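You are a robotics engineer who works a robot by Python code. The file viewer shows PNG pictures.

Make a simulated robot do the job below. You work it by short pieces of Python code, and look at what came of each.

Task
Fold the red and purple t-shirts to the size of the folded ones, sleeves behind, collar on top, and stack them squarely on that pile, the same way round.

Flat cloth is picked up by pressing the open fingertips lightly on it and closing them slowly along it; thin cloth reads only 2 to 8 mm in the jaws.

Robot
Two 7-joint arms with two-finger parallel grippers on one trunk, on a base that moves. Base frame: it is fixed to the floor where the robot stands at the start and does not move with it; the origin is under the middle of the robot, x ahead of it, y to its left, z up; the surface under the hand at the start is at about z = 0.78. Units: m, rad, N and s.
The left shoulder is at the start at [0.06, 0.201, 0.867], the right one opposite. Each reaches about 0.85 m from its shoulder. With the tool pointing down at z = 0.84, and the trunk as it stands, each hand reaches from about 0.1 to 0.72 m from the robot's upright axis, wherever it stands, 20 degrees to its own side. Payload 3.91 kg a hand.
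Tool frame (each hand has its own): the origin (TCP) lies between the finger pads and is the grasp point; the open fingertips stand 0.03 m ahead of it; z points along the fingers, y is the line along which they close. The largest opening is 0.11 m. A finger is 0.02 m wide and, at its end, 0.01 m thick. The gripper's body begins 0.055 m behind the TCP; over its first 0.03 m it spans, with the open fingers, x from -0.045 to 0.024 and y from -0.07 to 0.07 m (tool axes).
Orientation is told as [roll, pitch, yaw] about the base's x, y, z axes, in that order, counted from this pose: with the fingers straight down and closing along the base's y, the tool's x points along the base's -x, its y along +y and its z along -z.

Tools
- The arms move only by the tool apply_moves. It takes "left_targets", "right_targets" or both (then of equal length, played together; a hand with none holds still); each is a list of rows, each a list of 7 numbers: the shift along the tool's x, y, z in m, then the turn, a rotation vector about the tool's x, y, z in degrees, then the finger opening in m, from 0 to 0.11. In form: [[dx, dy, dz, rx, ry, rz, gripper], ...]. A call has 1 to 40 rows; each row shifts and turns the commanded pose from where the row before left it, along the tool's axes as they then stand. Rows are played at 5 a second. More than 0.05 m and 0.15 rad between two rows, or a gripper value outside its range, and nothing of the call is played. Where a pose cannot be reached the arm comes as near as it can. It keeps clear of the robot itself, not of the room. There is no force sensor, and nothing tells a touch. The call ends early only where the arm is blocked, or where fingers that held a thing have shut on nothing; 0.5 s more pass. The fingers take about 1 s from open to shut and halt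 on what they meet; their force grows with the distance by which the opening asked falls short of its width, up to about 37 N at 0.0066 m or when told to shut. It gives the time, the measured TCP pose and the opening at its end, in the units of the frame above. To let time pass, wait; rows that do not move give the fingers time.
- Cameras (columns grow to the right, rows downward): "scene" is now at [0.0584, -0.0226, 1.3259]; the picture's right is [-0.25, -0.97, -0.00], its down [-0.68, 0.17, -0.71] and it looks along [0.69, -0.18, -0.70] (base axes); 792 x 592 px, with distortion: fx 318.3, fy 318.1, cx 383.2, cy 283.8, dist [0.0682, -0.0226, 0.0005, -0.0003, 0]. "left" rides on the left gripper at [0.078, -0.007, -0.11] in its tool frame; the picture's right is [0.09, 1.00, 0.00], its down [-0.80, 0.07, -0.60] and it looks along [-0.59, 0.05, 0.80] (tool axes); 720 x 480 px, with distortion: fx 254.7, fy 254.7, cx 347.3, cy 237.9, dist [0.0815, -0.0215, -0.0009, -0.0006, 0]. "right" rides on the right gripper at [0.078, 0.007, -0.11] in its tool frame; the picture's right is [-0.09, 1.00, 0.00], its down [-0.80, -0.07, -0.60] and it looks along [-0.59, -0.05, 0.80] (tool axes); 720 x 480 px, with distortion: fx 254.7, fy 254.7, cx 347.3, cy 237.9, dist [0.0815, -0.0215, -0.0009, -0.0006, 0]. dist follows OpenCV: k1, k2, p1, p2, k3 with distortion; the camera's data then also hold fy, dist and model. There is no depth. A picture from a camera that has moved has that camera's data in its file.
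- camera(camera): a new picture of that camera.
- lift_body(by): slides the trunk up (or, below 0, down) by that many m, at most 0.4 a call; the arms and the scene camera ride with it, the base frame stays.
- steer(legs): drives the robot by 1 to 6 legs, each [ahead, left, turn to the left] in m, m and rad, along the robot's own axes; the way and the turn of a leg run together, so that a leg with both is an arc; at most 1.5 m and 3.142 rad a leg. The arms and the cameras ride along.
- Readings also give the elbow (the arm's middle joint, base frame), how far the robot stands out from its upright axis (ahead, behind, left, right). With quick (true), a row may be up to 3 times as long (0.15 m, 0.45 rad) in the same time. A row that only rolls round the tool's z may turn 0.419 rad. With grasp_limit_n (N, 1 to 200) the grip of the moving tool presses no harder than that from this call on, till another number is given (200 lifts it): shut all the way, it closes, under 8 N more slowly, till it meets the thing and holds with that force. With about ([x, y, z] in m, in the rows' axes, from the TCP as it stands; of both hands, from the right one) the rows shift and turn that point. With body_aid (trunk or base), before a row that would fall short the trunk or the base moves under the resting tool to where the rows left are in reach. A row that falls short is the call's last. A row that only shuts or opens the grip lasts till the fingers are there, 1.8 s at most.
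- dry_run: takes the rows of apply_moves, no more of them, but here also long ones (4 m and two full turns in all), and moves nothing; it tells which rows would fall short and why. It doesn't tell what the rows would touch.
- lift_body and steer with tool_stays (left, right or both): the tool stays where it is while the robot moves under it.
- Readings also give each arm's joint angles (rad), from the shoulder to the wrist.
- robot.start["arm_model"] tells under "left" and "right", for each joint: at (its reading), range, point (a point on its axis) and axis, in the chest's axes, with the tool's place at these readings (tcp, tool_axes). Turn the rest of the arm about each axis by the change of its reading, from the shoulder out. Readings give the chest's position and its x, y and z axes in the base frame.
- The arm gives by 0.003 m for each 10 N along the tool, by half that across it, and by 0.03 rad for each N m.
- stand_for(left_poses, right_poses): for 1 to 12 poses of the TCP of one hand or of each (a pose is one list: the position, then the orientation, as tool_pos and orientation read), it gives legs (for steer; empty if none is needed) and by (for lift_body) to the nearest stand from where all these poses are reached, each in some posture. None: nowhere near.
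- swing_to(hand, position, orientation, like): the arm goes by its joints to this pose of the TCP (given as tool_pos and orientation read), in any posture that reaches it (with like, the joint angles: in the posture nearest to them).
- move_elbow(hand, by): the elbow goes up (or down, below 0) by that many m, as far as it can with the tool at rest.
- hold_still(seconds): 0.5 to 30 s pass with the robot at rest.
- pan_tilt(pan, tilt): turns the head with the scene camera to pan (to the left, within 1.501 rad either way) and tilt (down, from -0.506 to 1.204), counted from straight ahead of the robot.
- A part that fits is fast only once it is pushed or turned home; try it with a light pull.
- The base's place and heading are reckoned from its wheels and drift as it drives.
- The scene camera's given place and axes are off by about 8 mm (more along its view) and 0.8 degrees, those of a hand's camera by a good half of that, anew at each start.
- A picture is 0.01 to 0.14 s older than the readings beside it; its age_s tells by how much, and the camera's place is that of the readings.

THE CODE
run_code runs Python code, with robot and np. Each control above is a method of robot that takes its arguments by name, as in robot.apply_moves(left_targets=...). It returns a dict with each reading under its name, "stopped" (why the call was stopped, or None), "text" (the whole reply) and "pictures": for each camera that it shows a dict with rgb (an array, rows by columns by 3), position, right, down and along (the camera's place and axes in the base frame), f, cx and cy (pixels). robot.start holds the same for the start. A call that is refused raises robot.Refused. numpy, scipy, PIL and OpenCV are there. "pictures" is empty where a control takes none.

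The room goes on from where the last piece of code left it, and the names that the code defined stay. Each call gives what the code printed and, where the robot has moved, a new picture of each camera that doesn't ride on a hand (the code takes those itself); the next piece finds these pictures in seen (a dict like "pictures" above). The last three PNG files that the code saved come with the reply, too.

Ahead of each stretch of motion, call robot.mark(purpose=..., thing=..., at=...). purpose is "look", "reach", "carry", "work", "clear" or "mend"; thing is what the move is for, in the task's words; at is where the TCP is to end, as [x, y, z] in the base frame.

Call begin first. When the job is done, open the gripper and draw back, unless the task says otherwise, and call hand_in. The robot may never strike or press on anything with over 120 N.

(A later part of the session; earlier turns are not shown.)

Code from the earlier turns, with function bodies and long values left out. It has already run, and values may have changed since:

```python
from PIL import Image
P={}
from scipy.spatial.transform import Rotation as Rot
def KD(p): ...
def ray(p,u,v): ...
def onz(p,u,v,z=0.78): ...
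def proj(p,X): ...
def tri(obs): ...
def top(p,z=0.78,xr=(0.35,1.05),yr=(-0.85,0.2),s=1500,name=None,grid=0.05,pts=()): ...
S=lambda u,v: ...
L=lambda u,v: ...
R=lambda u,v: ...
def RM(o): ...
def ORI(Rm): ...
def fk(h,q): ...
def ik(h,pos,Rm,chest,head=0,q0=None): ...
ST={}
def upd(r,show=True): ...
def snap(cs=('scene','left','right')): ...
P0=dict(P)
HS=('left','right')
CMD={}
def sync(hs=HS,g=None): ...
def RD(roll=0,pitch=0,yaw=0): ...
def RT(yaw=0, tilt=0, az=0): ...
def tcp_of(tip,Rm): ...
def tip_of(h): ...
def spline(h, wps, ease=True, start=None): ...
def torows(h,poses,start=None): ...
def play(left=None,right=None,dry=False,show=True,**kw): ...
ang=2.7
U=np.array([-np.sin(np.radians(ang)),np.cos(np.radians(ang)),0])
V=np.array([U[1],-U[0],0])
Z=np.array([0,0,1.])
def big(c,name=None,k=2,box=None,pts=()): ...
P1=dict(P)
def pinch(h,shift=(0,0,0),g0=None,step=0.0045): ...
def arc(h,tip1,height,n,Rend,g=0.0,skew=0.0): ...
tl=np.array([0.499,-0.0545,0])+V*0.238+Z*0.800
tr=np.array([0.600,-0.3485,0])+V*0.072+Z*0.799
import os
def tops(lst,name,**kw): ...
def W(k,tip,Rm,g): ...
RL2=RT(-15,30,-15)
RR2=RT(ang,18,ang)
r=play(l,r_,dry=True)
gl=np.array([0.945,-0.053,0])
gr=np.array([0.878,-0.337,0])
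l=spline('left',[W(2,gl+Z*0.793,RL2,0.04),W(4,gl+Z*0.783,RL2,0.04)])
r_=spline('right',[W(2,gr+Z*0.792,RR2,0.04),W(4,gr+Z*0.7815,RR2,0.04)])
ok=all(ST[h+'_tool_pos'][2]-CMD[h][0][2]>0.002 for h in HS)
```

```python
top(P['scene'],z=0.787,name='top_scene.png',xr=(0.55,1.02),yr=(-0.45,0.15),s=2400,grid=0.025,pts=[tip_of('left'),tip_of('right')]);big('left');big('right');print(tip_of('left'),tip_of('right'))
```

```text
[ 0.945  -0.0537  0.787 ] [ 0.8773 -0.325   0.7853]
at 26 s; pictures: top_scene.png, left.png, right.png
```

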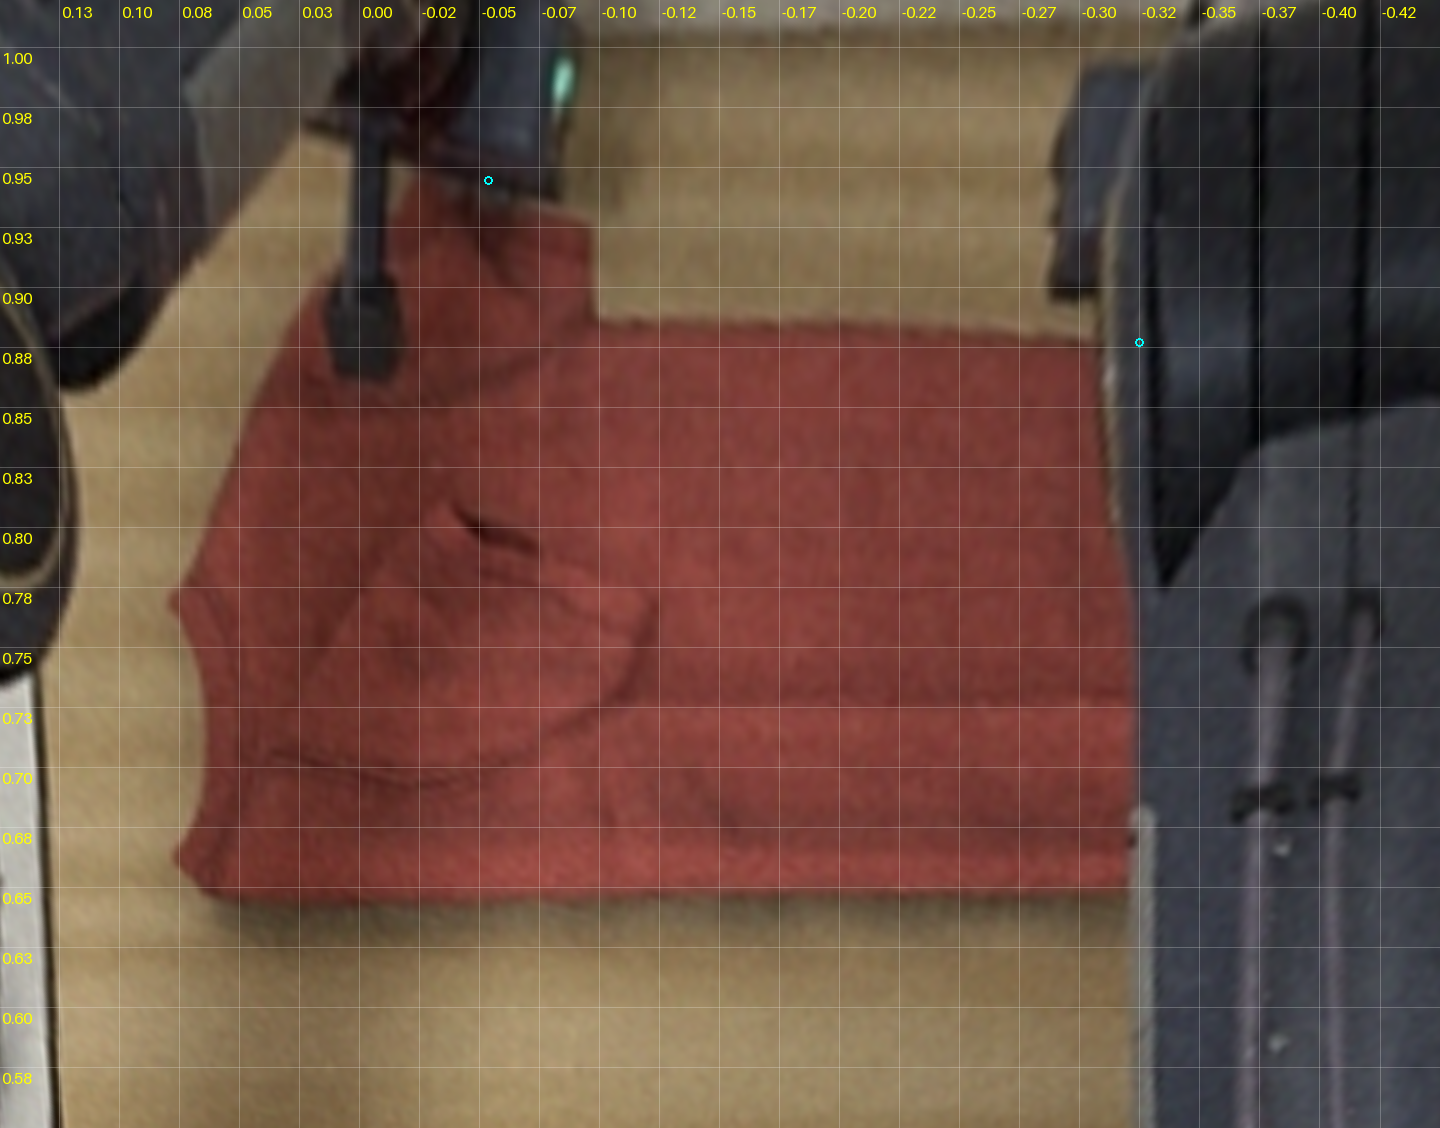

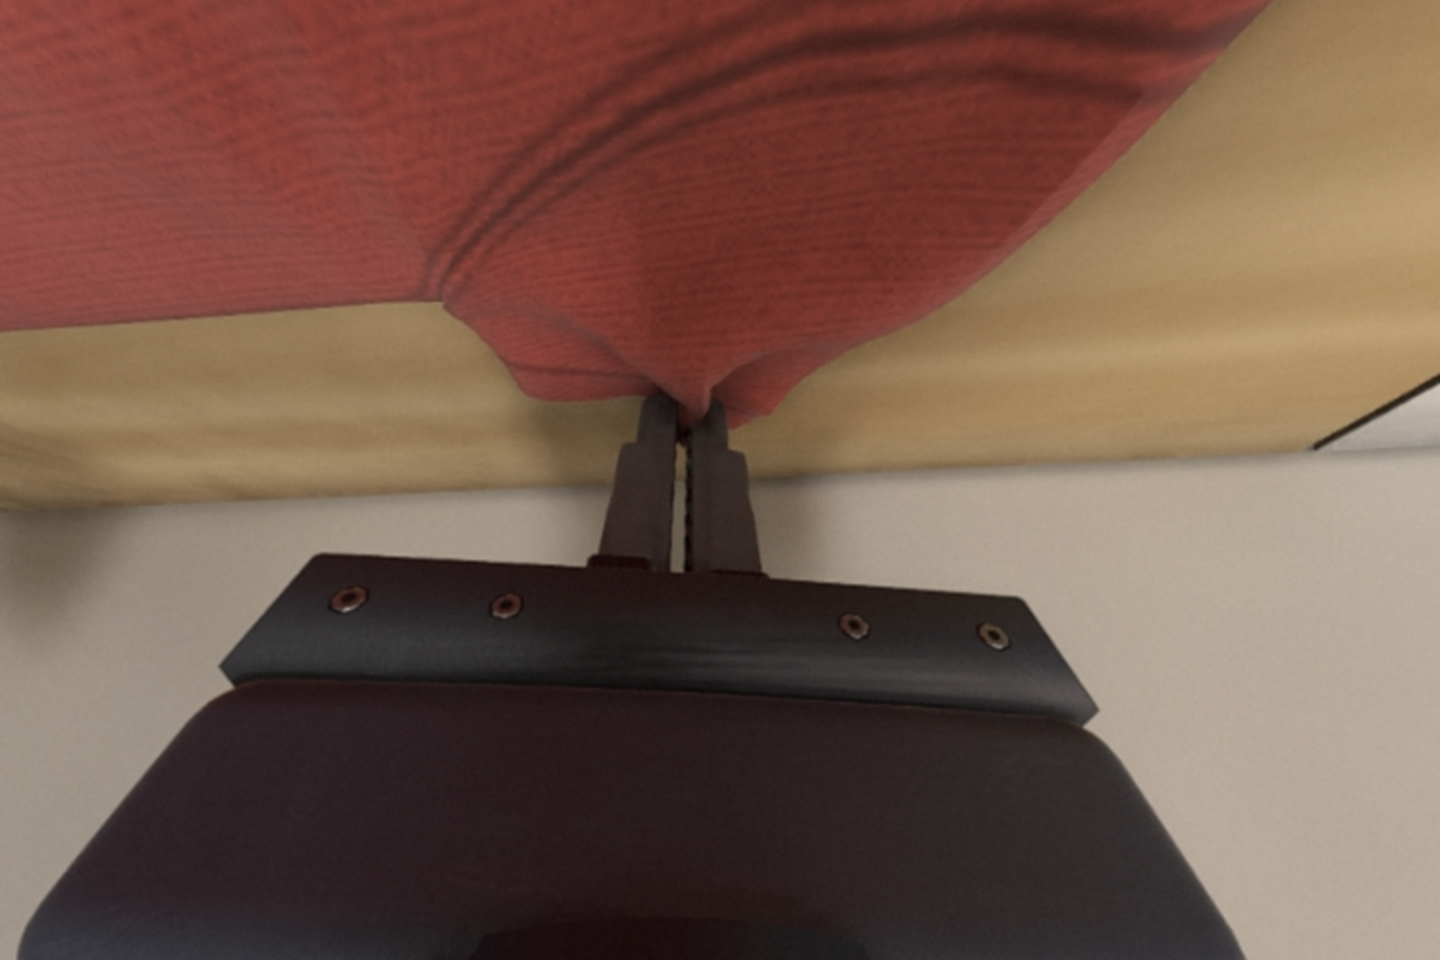

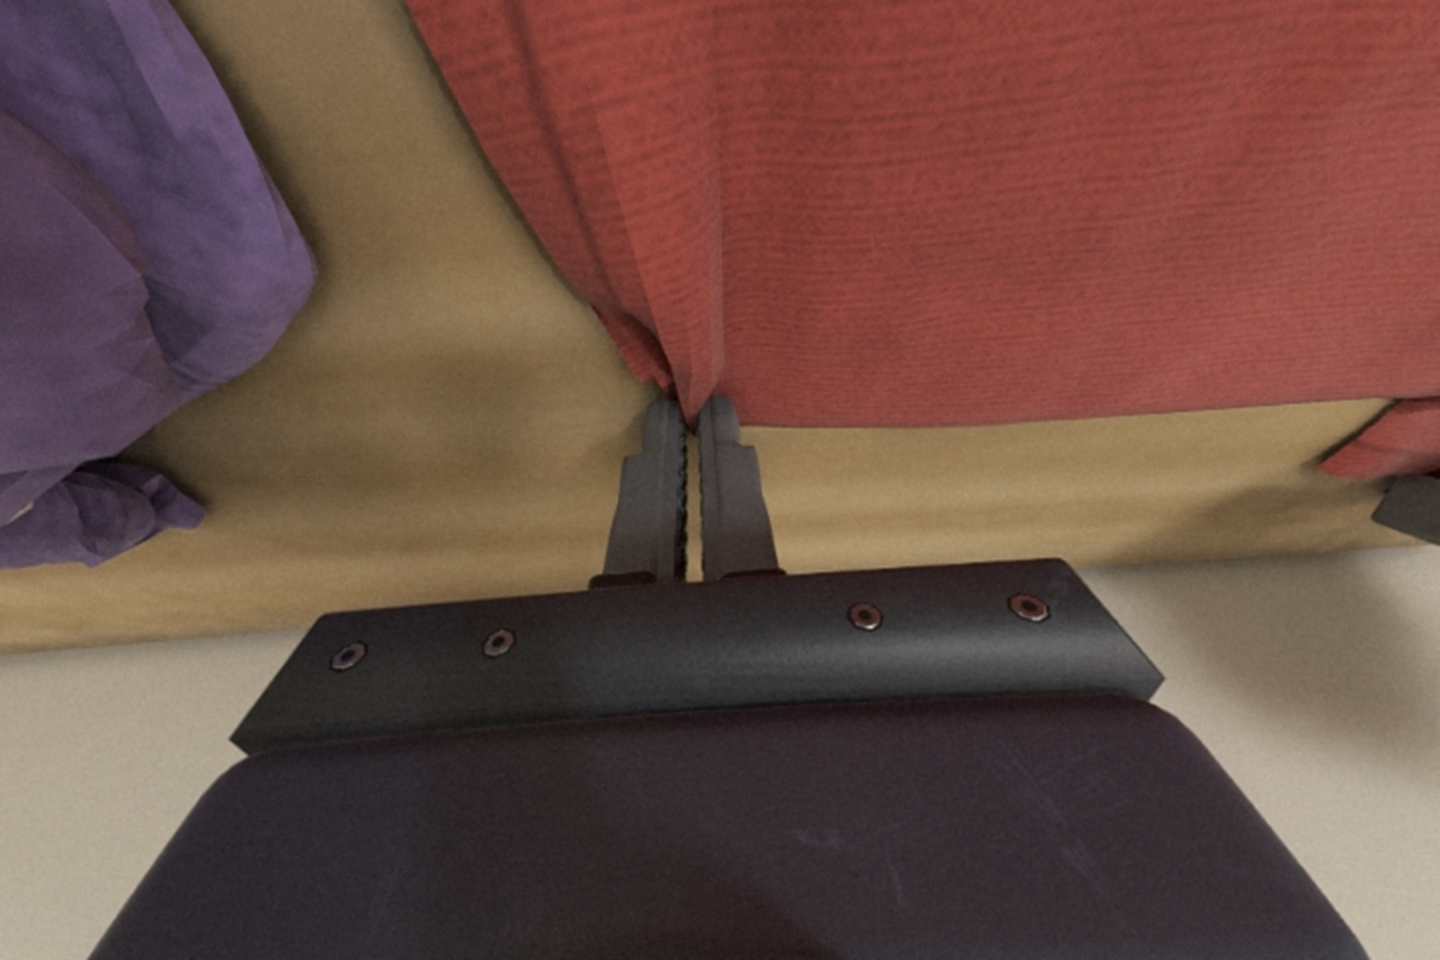

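```python
tl=np.array([0.730,-0.056,0.809]);tr=np.array([0.800,-0.332,0.803])
l=arc('left',tl,0.08,20,RT(-5,42,-5));r_=arc('right',tr,0.033,20,RT(1,42,1))
r=play(l,r_,dry=True)
if 'every row is in reach' in r['text']:
    robot.mark(purpose='work',thing='fold the far side of the red t-shirt',at=list(l[-1][0]))
    play(l,r_)
    snap();big('left');big('right');top(P['scene'],z=0.787,name='top_scene.png',xr=(0.55,1.02),yr=(-0.45,0.15),s=2400,grid=0.025,pts=[tip_of('left'),tip_of('right')])
```

```text
left rows 20 max step 0.0216 turn 0.017
right rows 20 max step 0.0086 turn 0.026
every row is in reach
t 30.3 stopped: None
  left [0.7095, -0.0545, 0.8324] [  0.1 -42.   -5.3] gap 0.0034 q [-0.92  1.19 -0.78  1.89 -0.25 -0.29  0.77] elb [0.413, -0.0901, 1.251]
  right [0.7795, -0.332, 0.8261] [ -0.2 -41.8   1.1] gap 0.0042 q [ 0.04  0.88 -0.11  1.72  0.46 -0.25 -0.72] elb [0.483, -0.387, 1.244]
  base [0.1643, -0.098, -0.004] chest [0.1652, -0.1013, 1.0465]
  err mm {'left': array([-0.5, -0.2,  1.1]), 'right': array([-0.4,  0.4,  0.8])}
at 31 s; pictures: scene, left.png, right.png, top_scene.png
```

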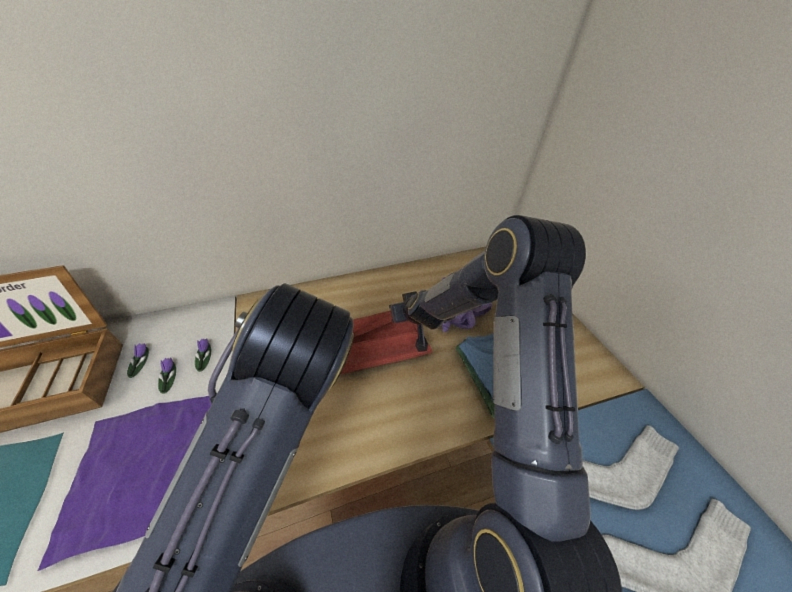

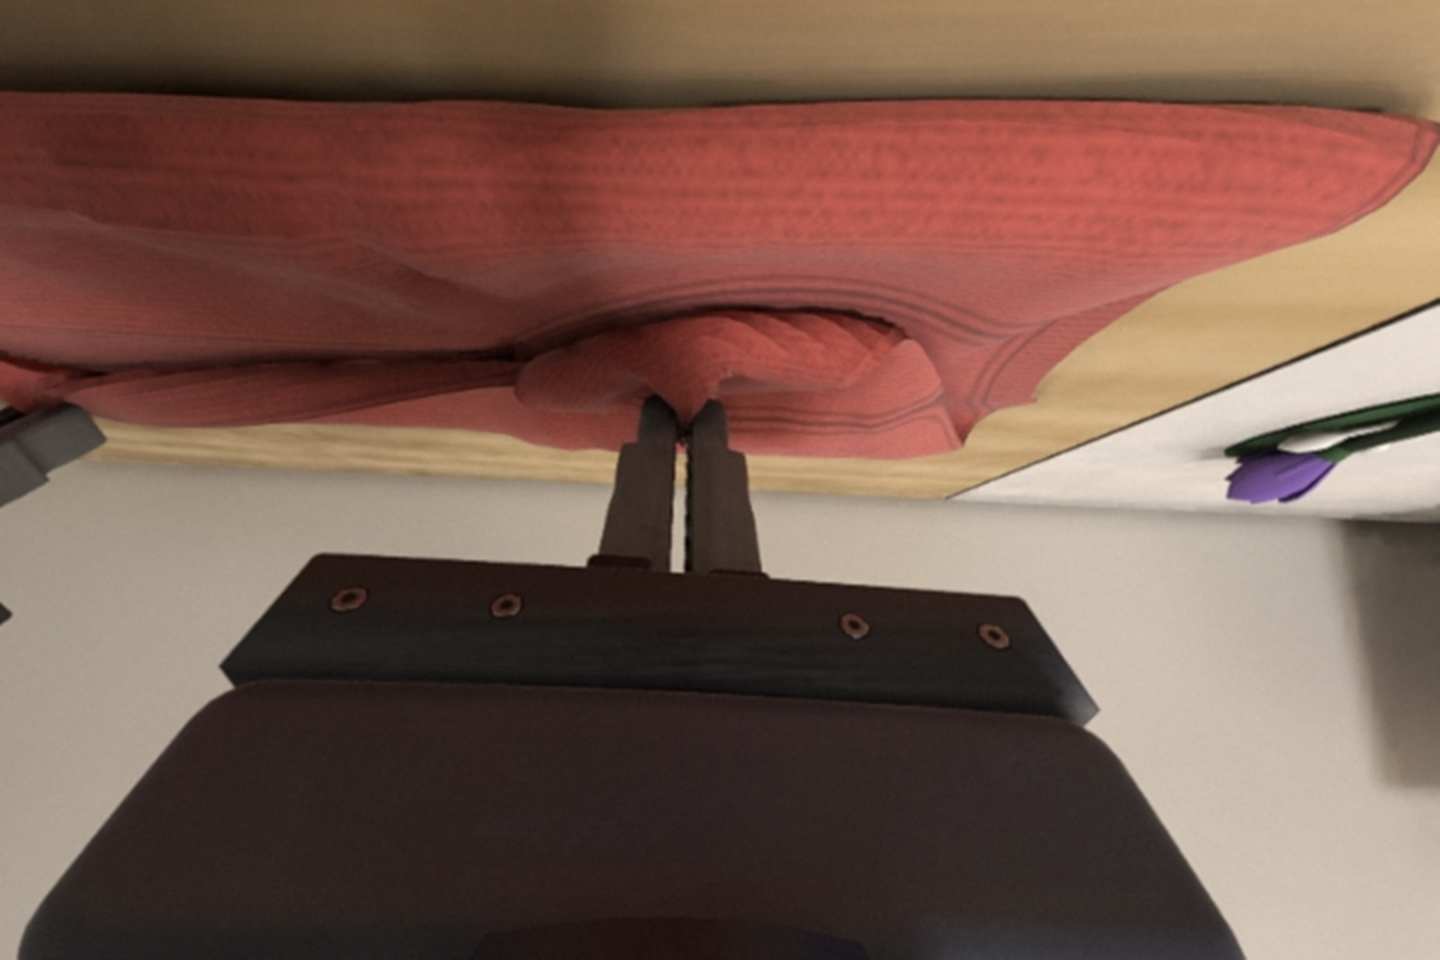

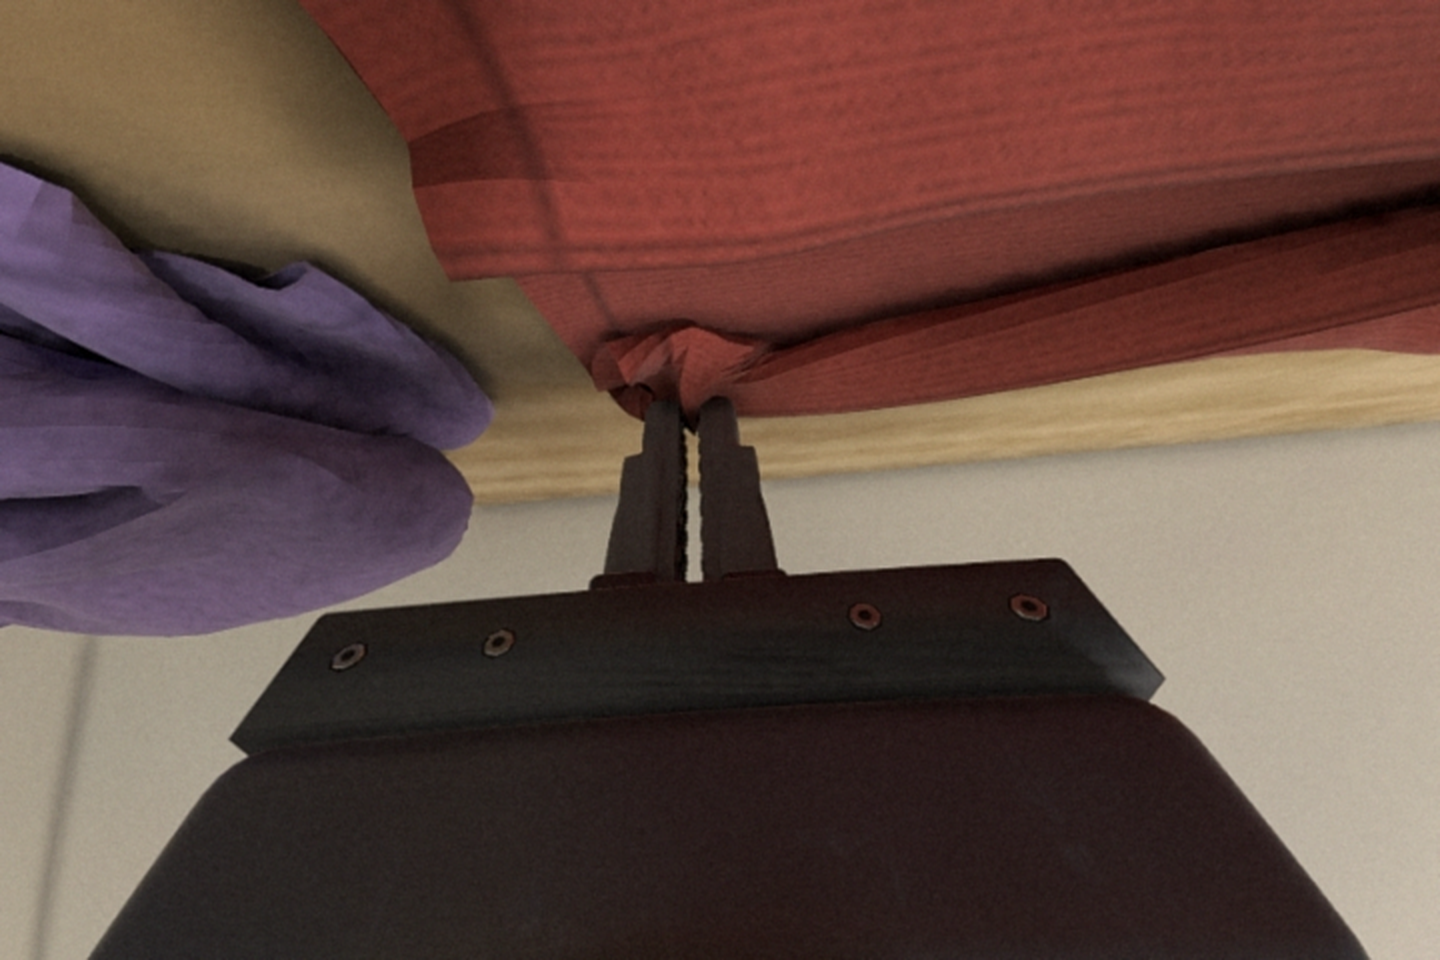

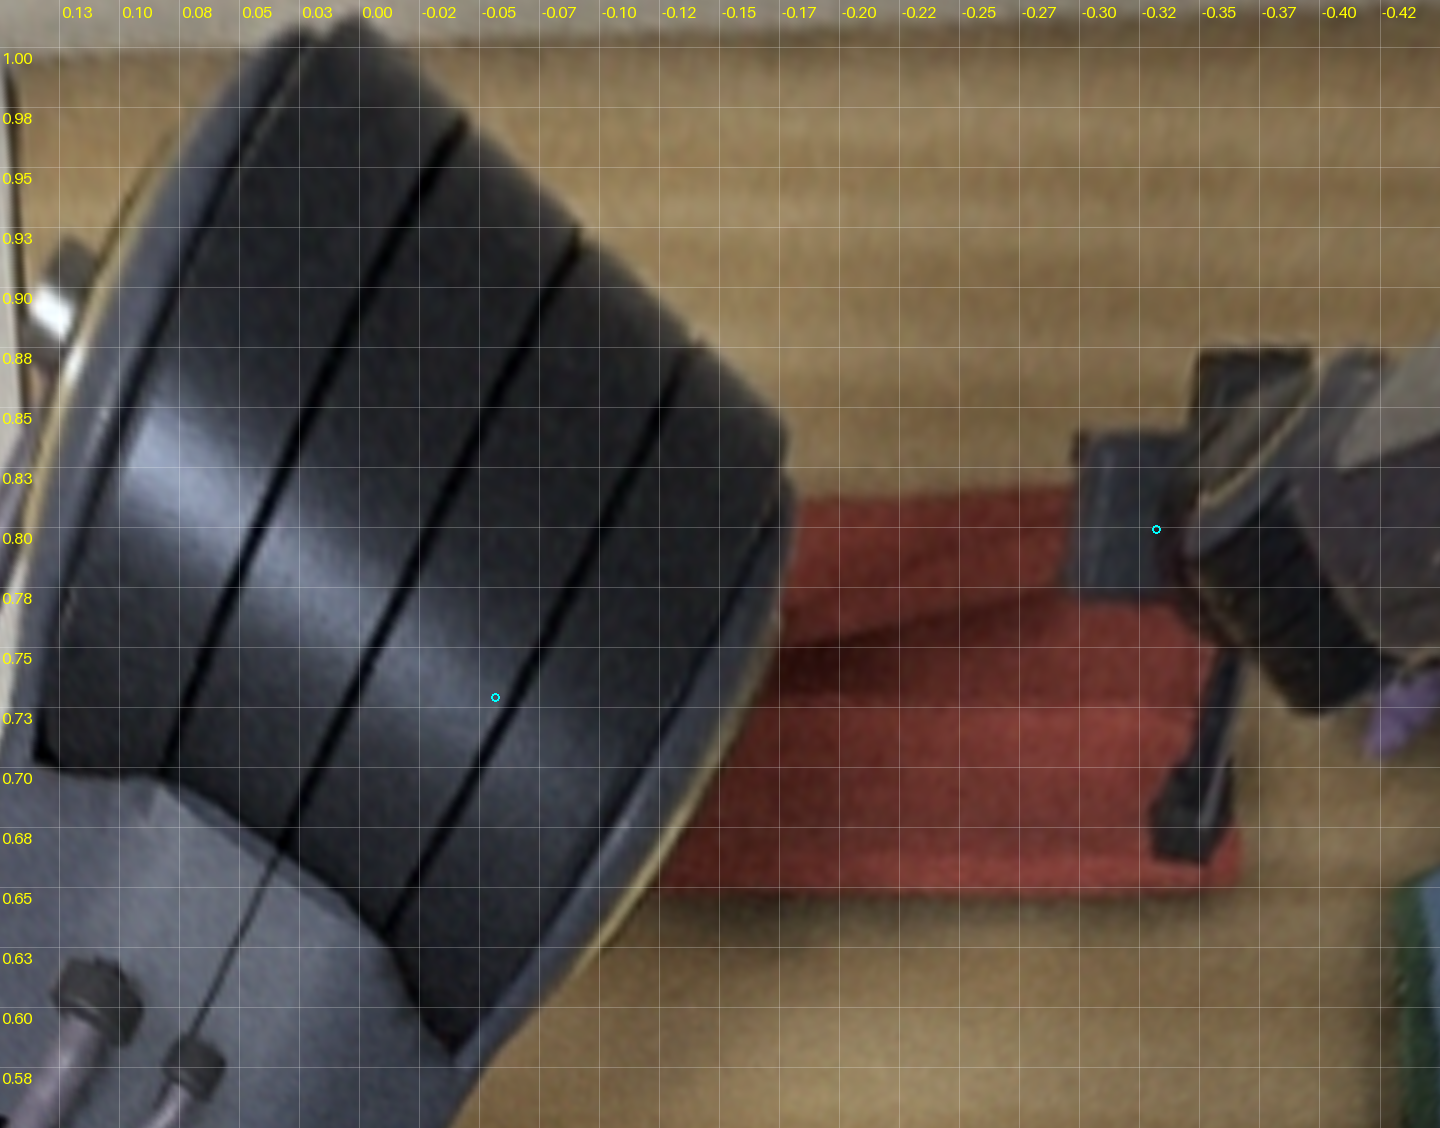

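```python
for c,pl in (('left',[(0,80),(140,295),(282,590)]),('right',[(1440,568),(1345,630),(1215,720)])):
    for u,v in pl:
        o,d=ray(P1[c],u/2,v/2);print(c,o,d,np.degrees(np.arctan2(d[1],d[0])))
o,d=ray(P1['right'],1315/2,790/2);print('plate',o,d,[o+d*t for t in(0.3,0.35,0.4)])
o,d=ray(P1['left'],58/2,432/2);print('led',o,d,[o+d*t for t in(0.15,0.2,0.25)])
print(robot.stand_for(left_poses=[[0.795,0.06,0.815,0,0,0],[0.795,-0.35,0.83,0,0,0]],right_poses=[[0.66,0.06,0.815,0,0,0],[0.66,-0.35,0.83,0,0,0]])['text'])
```

```text
left [0.4776 0.0223 0.9448] [-0.7106 -0.1065 -0.6955] -171.4775540524108
left [0.4776 0.0223 0.9448] [-0.6617 -0.3158 -0.68  ] -154.48775802552265
left [0.4776 0.0223 0.9448] [-0.5207 -0.6744 -0.5236] -127.6720287053798
right [ 0.584  -0.4319  0.947 ] [-0.7844  0.4629 -0.4128] 149.454152545245
right [ 0.584  -0.4319  0.947 ] [-0.7323  0.5504 -0.401 ] 143.07237837390906
right [ 0.584  -0.4319  0.947 ] [-0.632   0.6827 -0.3667] 132.79371998004328
plate [ 0.584  -0.4319  0.947 ] [-0.6741  0.6815 -0.2848] [array([ 0.3818, -0.2274,  0.8616]), array([ 0.3481, -0.1934,  0.8473]), array([ 0.3144, -0.1593,  0.8331])]
led [0.4776 0.0223 0.9448] [-0.7066 -0.4446 -0.5504] [array([ 0.3716, -0.0444,  0.8622]), array([ 0.3363, -0.0666,  0.8347]), array([ 0.3009, -0.0889,  0.8072])]
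legs: [[0.225, 0.0, 0.0], [0.0, 0.0, -0.524]]
by: -0.2
at 34 s; pictures: scene
```

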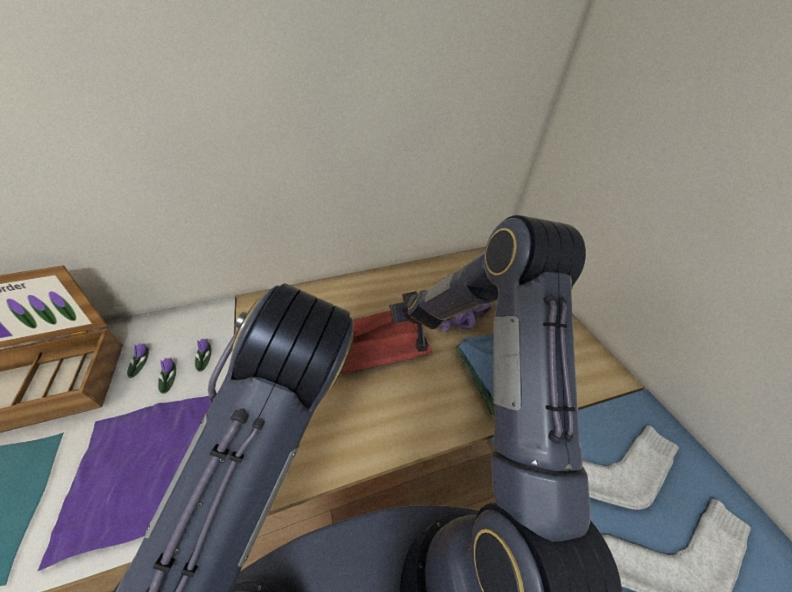

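```python
for c,pl in (('left',[(0,45),(275,55),(140,295),(325,240),(463,365),(240,265)]),('right',[(1205,300),(1440,385),(1185,340),(1440,470),(1125,460),(1335,620)])):
    for u,v in pl:
        o,d=ray(P1[c],u/2,v/2);print(c,(u,v),'az',round(np.degrees(np.arctan2(d[1],d[0])),1),[ (o+d*(z-o[2])/d[2])[:2].round(3) for z in(0.6,0.4,0.3,0.2)])
Image.fromarray(np.clip((P1['left']['rgb'][:300,:260]/255.)**0.5*255,0,255).astype(np.uint8)).resize((780,900),Image.LANCZOS).save('a.png')
Image.fromarray(np.clip((P1['right']['rgb'][100:480,500:]/255.)**0.5*255,0,255).astype(np.uint8)).resize((660,1140),Image.LANCZOS).save('b.png')
```

```text
left (0, 45) az -173.8 [array([ 0.134, -0.015]), array([-0.066, -0.037]), array([-0.165, -0.047]), array([-0.265, -0.058])]
left (275, 55) az -174.1 [array([0.267, 0.001]), array([ 0.144, -0.012]), array([ 0.083, -0.018]), array([ 0.022, -0.025])]
left (140, 295) az -154.5 [array([ 0.142, -0.138]), array([-0.053, -0.231]), array([-0.15 , -0.277]), array([-0.247, -0.324])]
left (325, 240) az -153.2 [array([ 0.264, -0.085]), array([ 0.14 , -0.148]), array([ 0.079, -0.179]), array([ 0.017, -0.21 ])]
left (463, 365) az -128.9 [array([ 0.333, -0.156]), array([ 0.25, -0.26]), array([ 0.208, -0.312]), array([ 0.166, -0.363])]
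left (240, 265) az -154.0 [array([ 0.21 , -0.109]), array([ 0.054, -0.185]), array([-0.024, -0.223]), array([-0.101, -0.261])]
right (1205, 300) az 158.4 [array([ 0.258, -0.303]), array([ 0.07 , -0.228]), array([-0.024, -0.191]), array([-0.117, -0.154])]
right (1440, 385) az 158.9 [array([ 0.065, -0.232]), array([-0.234, -0.117]), array([-0.383, -0.06 ]), array([-0.532, -0.002])]
right (1185, 340) az 154.6 [array([ 0.257, -0.276]), array([ 0.068, -0.186]), array([-0.027, -0.141]), array([-0.121, -0.096])]
right (1440, 470) az 154.4 [array([ 0.009, -0.156]), array([-0.323,  0.003]), array([-0.489,  0.083]), array([-0.655,  0.162])]
right (1125, 460) az 142.6 [array([ 0.251, -0.177]), array([ 0.059, -0.03 ]), array([-0.037,  0.043]), array([-0.133,  0.117])]
right (1335, 620) az 143.2 [array([-0.03 ,  0.028]), array([-0.384,  0.293]), array([-0.561,  0.426]), array([-0.738,  0.559])]
at 34 s; pictures: a.png, b.png
```

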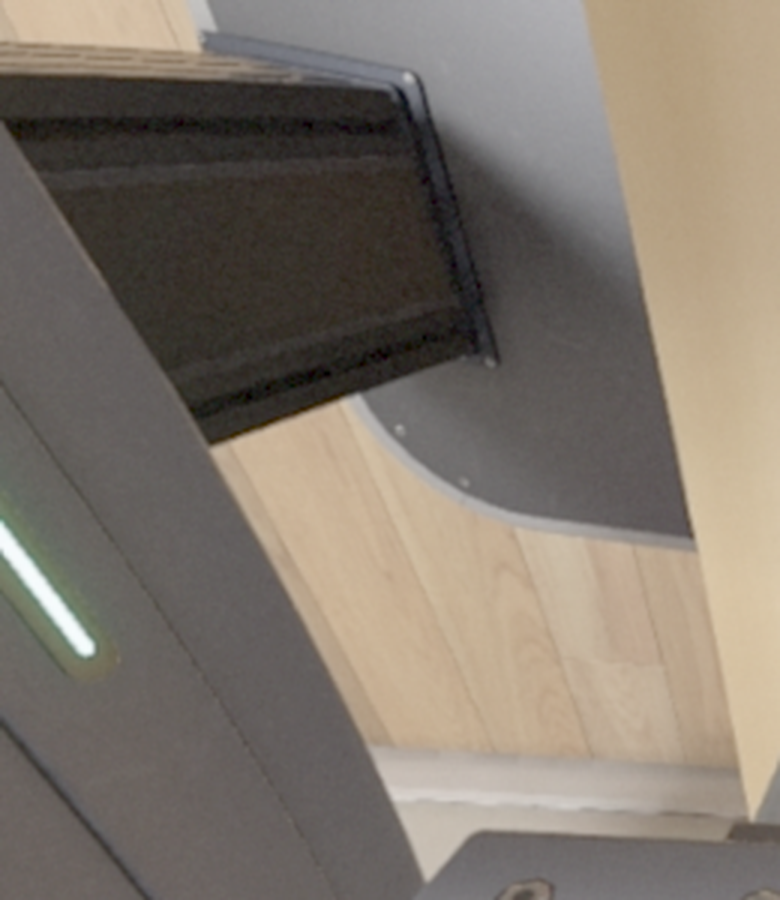

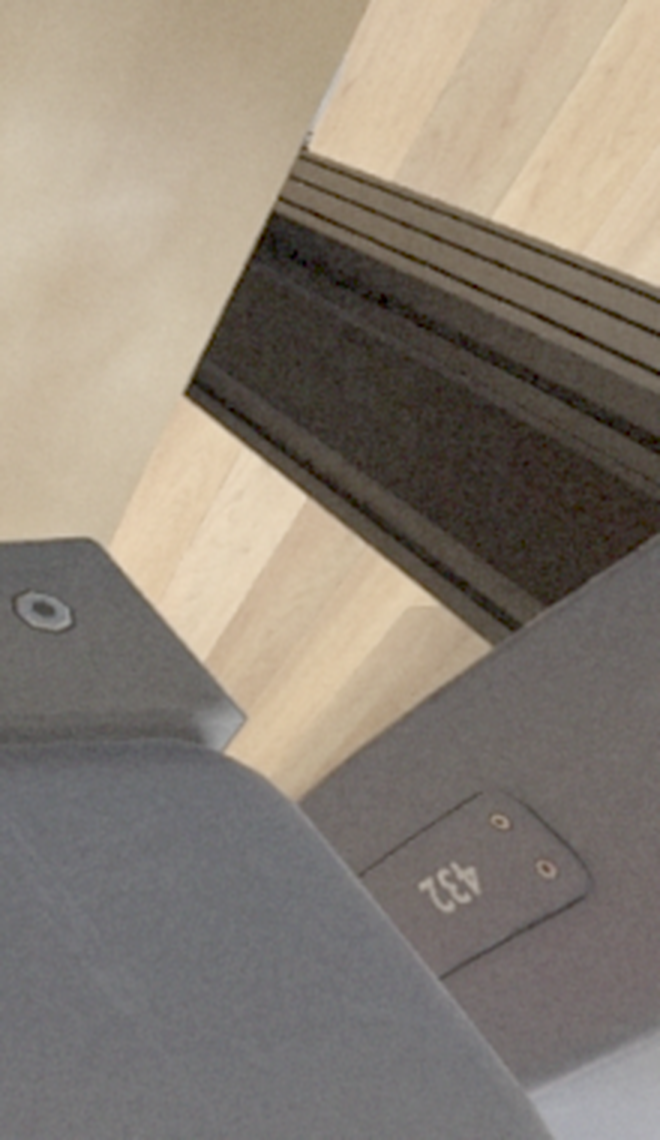

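```python
X=np.array([1.,0,0]);Y=np.array([0,1.,0])
l=spline('left',[W(3,tl+[-0.004,0,0.002],RT(-5,40,-5),0.022),W(7,tl+[-0.04,0,0.004],RT(-5,32,-5),0.026),W(11,tl+[-0.05,0.03,0.07],RT(-2,20,0),0.04),W(16,[0.68,0.12,0.97],RT(0,5,0),0.04)])
r_=spline('right',[W(3,tr+[-0.004,0,0.002],RT(1,40,1),0.020),W(7,tr+[-0.04,0,0.0],RT(1,32,1),0.022),W(11,tr+[-0.08,0,0.07],RT(0,25,0),0.04),W(16,[0.60,-0.30,0.97],RT(0,15,0),0.04)])
r=play(l,r_,dry=True)
if 'every row is in reach' in r['text']:
    robot.mark(purpose='clear',thing='far side of the red t-shirt',at=list(l[-1][0]))
    play(l,r_)
    snap();big('left');big('right');top(P['scene'],z=0.787,name='top_scene.png',xr=(0.55,1.02),yr=(-0.45,0.15),s=2400,grid=0.025)
```

```text
left rows 16 max step 0.0443 turn 0.054
right rows 16 max step 0.0373 turn 0.035
every row is in reach
t 38.1 stopped: None
  left [0.6775, 0.1208, 1.0004] [-0.3 -4.9  0. ] gap 0.0403 q [-0.31  0.5  -0.33  1.56 -0.22  1.03  0.12] elb [0.379, 0.155, 1.341]
  right [0.5918, -0.2988, 0.9993] [ -0.1 -14.8  -0.1] gap 0.0403 q [-1.22  0.56 -1.36  2.01  0.33  0.73 -0.28] elb [0.285, -0.24, 1.372]
  base [0.1643, -0.098, -0.004] chest [0.1645, -0.1003, 1.0458]
  err mm {'left': array([0.1, 0.8, 0.5]), 'right': array([-0.4,  1.2,  0.3])}
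at 38 s; pictures: scene, left.png, right.png, top_scene.png
```

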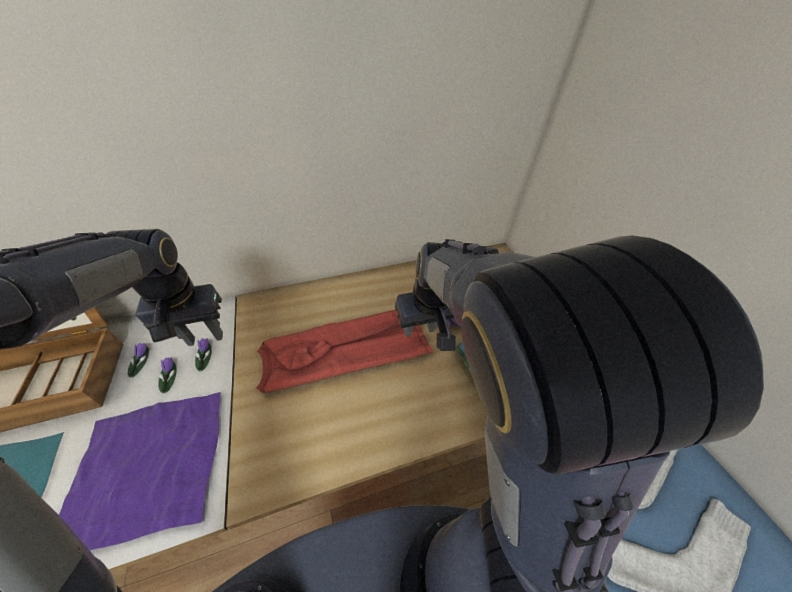

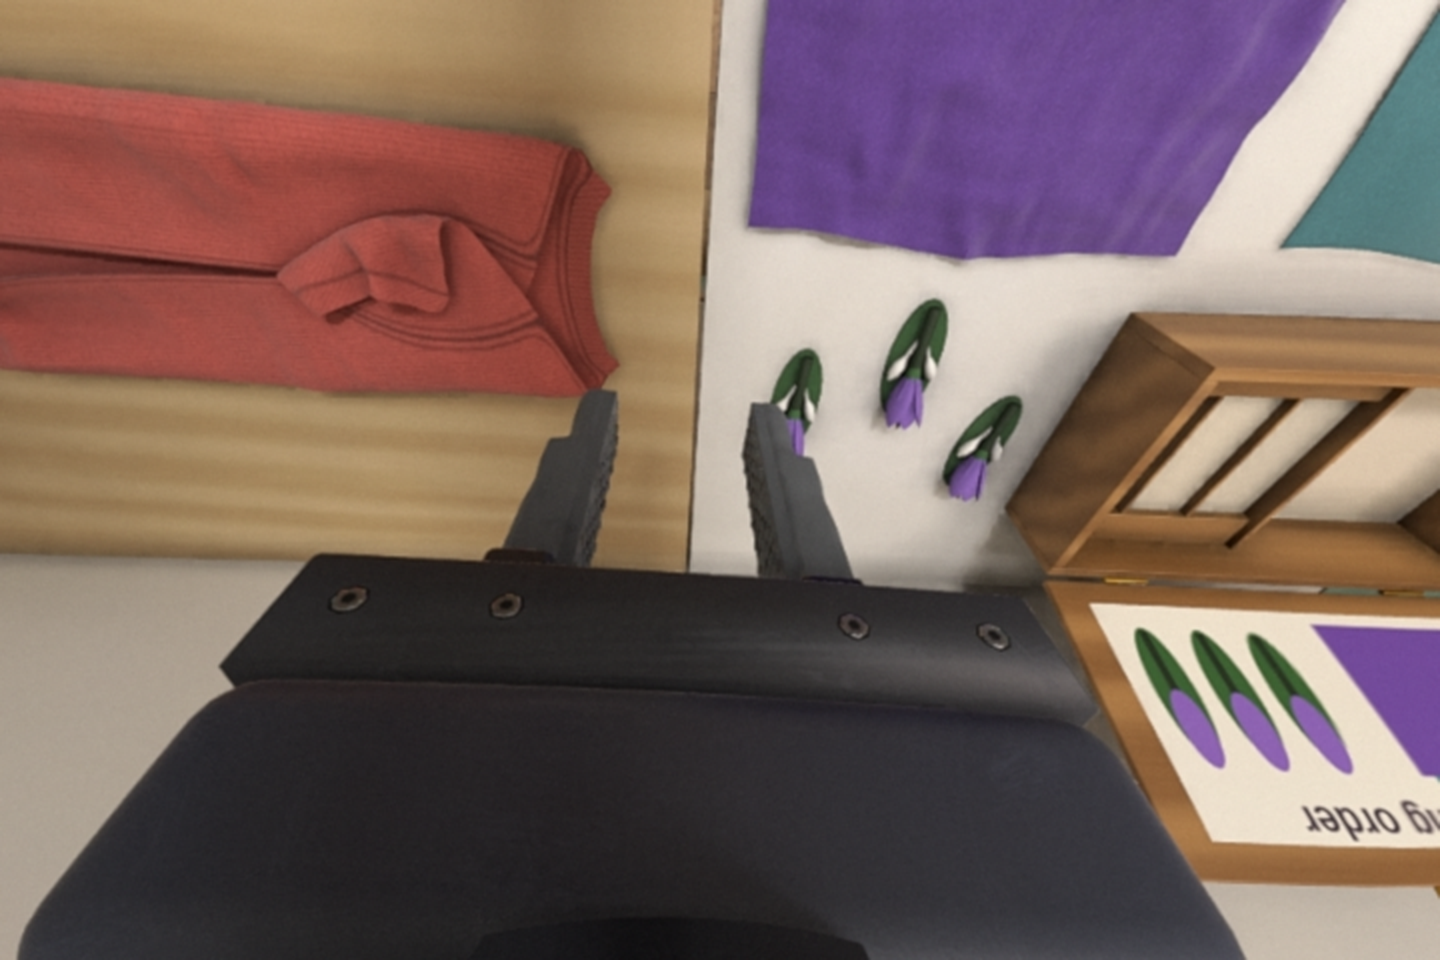

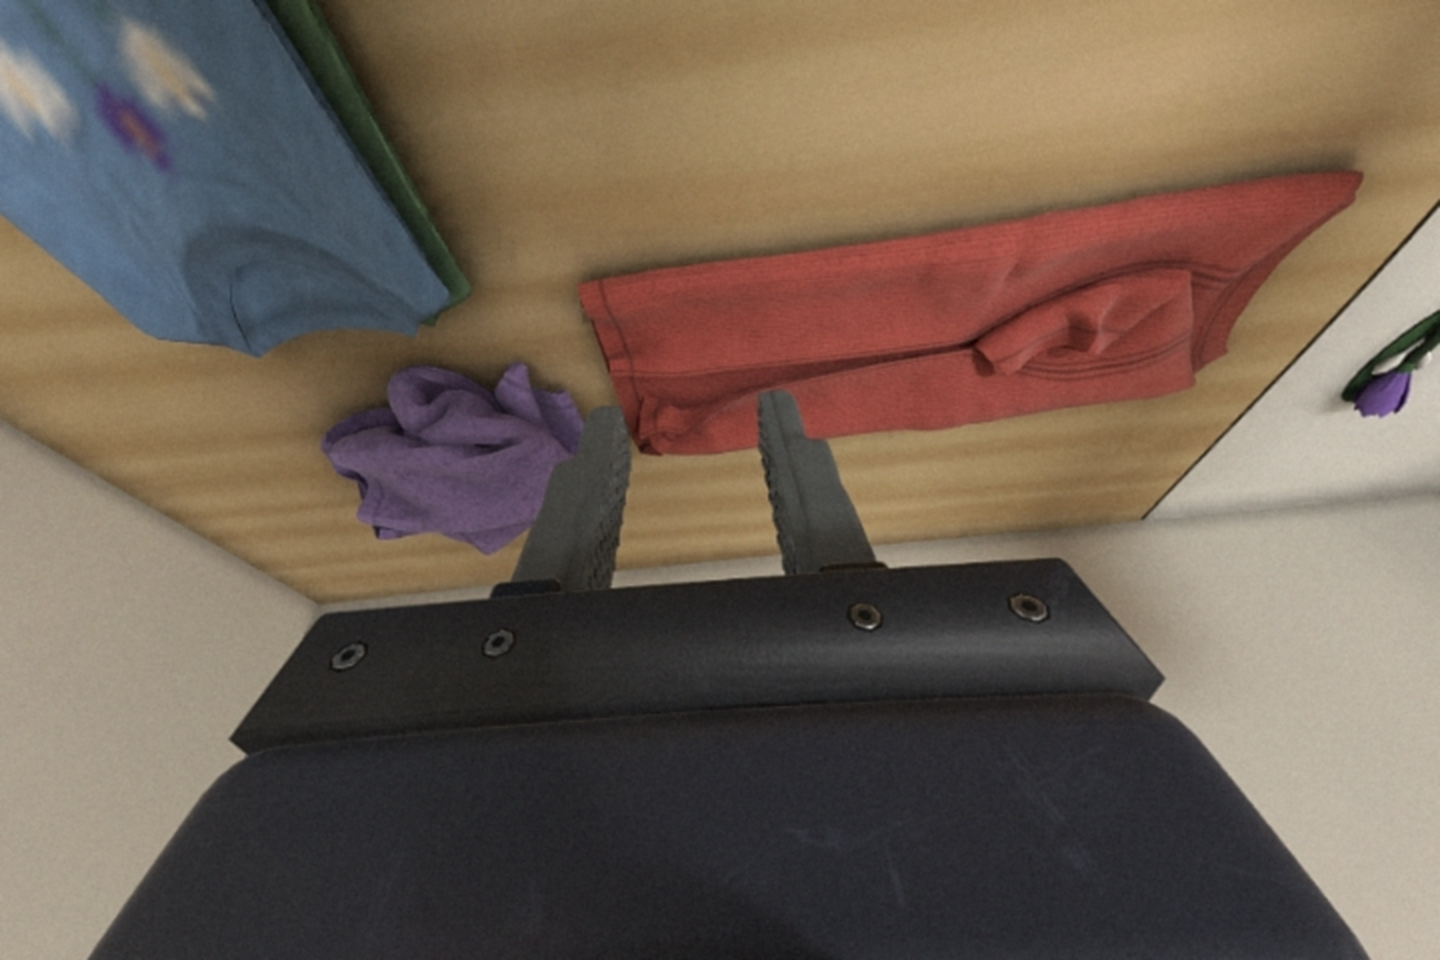

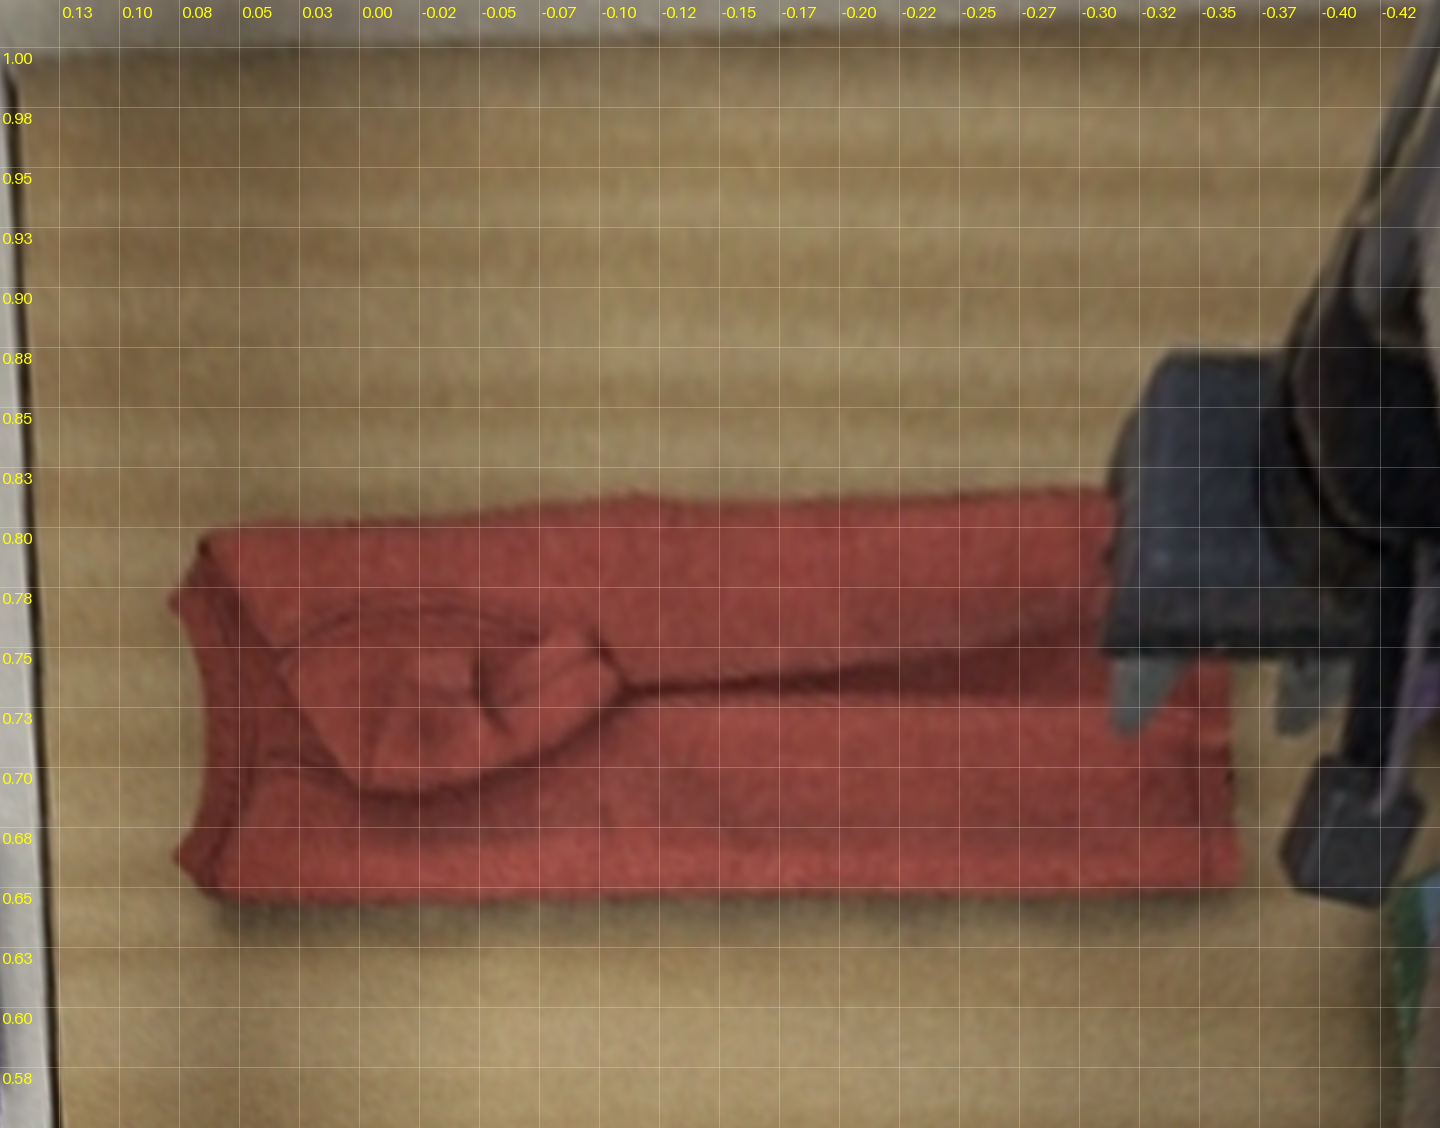

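```python
P2=dict(P)
top(P['left'],z=0.787,name='a.png',xr=(0.60,0.86),yr=(-0.2,0.12),s=4000,grid=0.02)
top(P['right'],z=0.787,name='b.png',xr=(0.60,0.95),yr=(-0.66,-0.15),s=3200,grid=0.02)
def virt(poses,stand,dz=0):
    # poses as the present stand would have to reach them if the robot stood at 'stand'
    x,y,th=ST['robot x, y, heading'];Ra=Rot.from_euler('z',th-stand[2]).as_matrix()
    return [(Ra@(p-[stand[0],stand[1],dz])+[x,y,0],Ra@Q,g) for p,Q,g in poses]
def dry(l,r_):
    d={h:v for h,v in(('left',l),('right',r_)) if v}
    return robot.dry_run(**{h+'_targets':torows(h,v) for h,v in d.items()})['text']
def PS(tip,Rm,g=0.04): return (tcp_of(tip,Rm),Rm,g)
for stand in [(0.24,-0.08,-0.35),(0.25,-0.03,-0.52),(0.26,0.0,-0.6),(0.26,0.05,-0.7)]:
  for tr_ in (0,20):
    Lp=[PS([0.785,0.05,0.85],RT()),PS([0.785,0.05,0.785],RT()),PS([0.79,-0.03,0.87],RT()),PS([0.79,-0.13,0.93],RT()),PS([0.795,-0.23,0.87],RT()),PS([0.797,-0.31,0.81],RT(0,12,90)),PS([0.797,-0.37,0.81],RT())]
    Rp=[PS([0.657,0.05,0.85],RT(0,tr_)),PS([0.657,0.05,0.785],RT(0,tr_)),PS([0.657,-0.03,0.87],RT(0,tr_)),PS([0.66,-0.13,0.93],RT(0,tr_)),PS([0.66,-0.23,0.87],RT(0,tr_/2)),PS([0.665,-0.31,0.81],RT(0,12,90)),PS([0.665,-0.37,0.81],RT())]
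    print(stand,tr_,dry(virt(Lp,stand,0.06),virt(Rp,stand,0.06)))
```

```text
(0.24, -0.08, -0.35) 0 every row is in reach
(0.24, -0.08, -0.35) 20 left hand would fall short: row 2 (row 2: the arm would meet the other arm; short by 0.023 m and 0.0 rad; another posture of the arm reaches the last pose; with body_aid the robot looks for a place from which the rows are in reach)
(0.25, -0.03, -0.52) 0 every row is in reach
(0.25, -0.03, -0.52) 20 right hand would fall short: row 2, 3 (row 2: the arm would meet the other arm; short by 0.049 m and 0.0 rad; another posture of the arm reaches the last pose; with body_aid the robot looks for a place from which the rows are in reach)
(0.26, 0.0, -0.6) 0 every row is in reach
(0.26, 0.0, -0.6) 20 right hand would fall short: row 2, 3 (row 2: the arm would meet the robot's body; short by 0.056 m and 0.0 rad; another posture of the arm reaches the last pose; with body_aid the robot looks for a place from which the rows are in reach)
(0.26, 0.05, -0.7) 0 every row is in reach
(0.26, 0.05, -0.7) 20 right hand would fall short: row 2 (row 2: the arm would meet the robot's body; short by 0.047 m and 0.0 rad; another posture of the arm reaches the last pose; with body_aid the robot looks for a place from which the rows are in reach)
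at 38 s; pictures: scene, a.png, b.png
```

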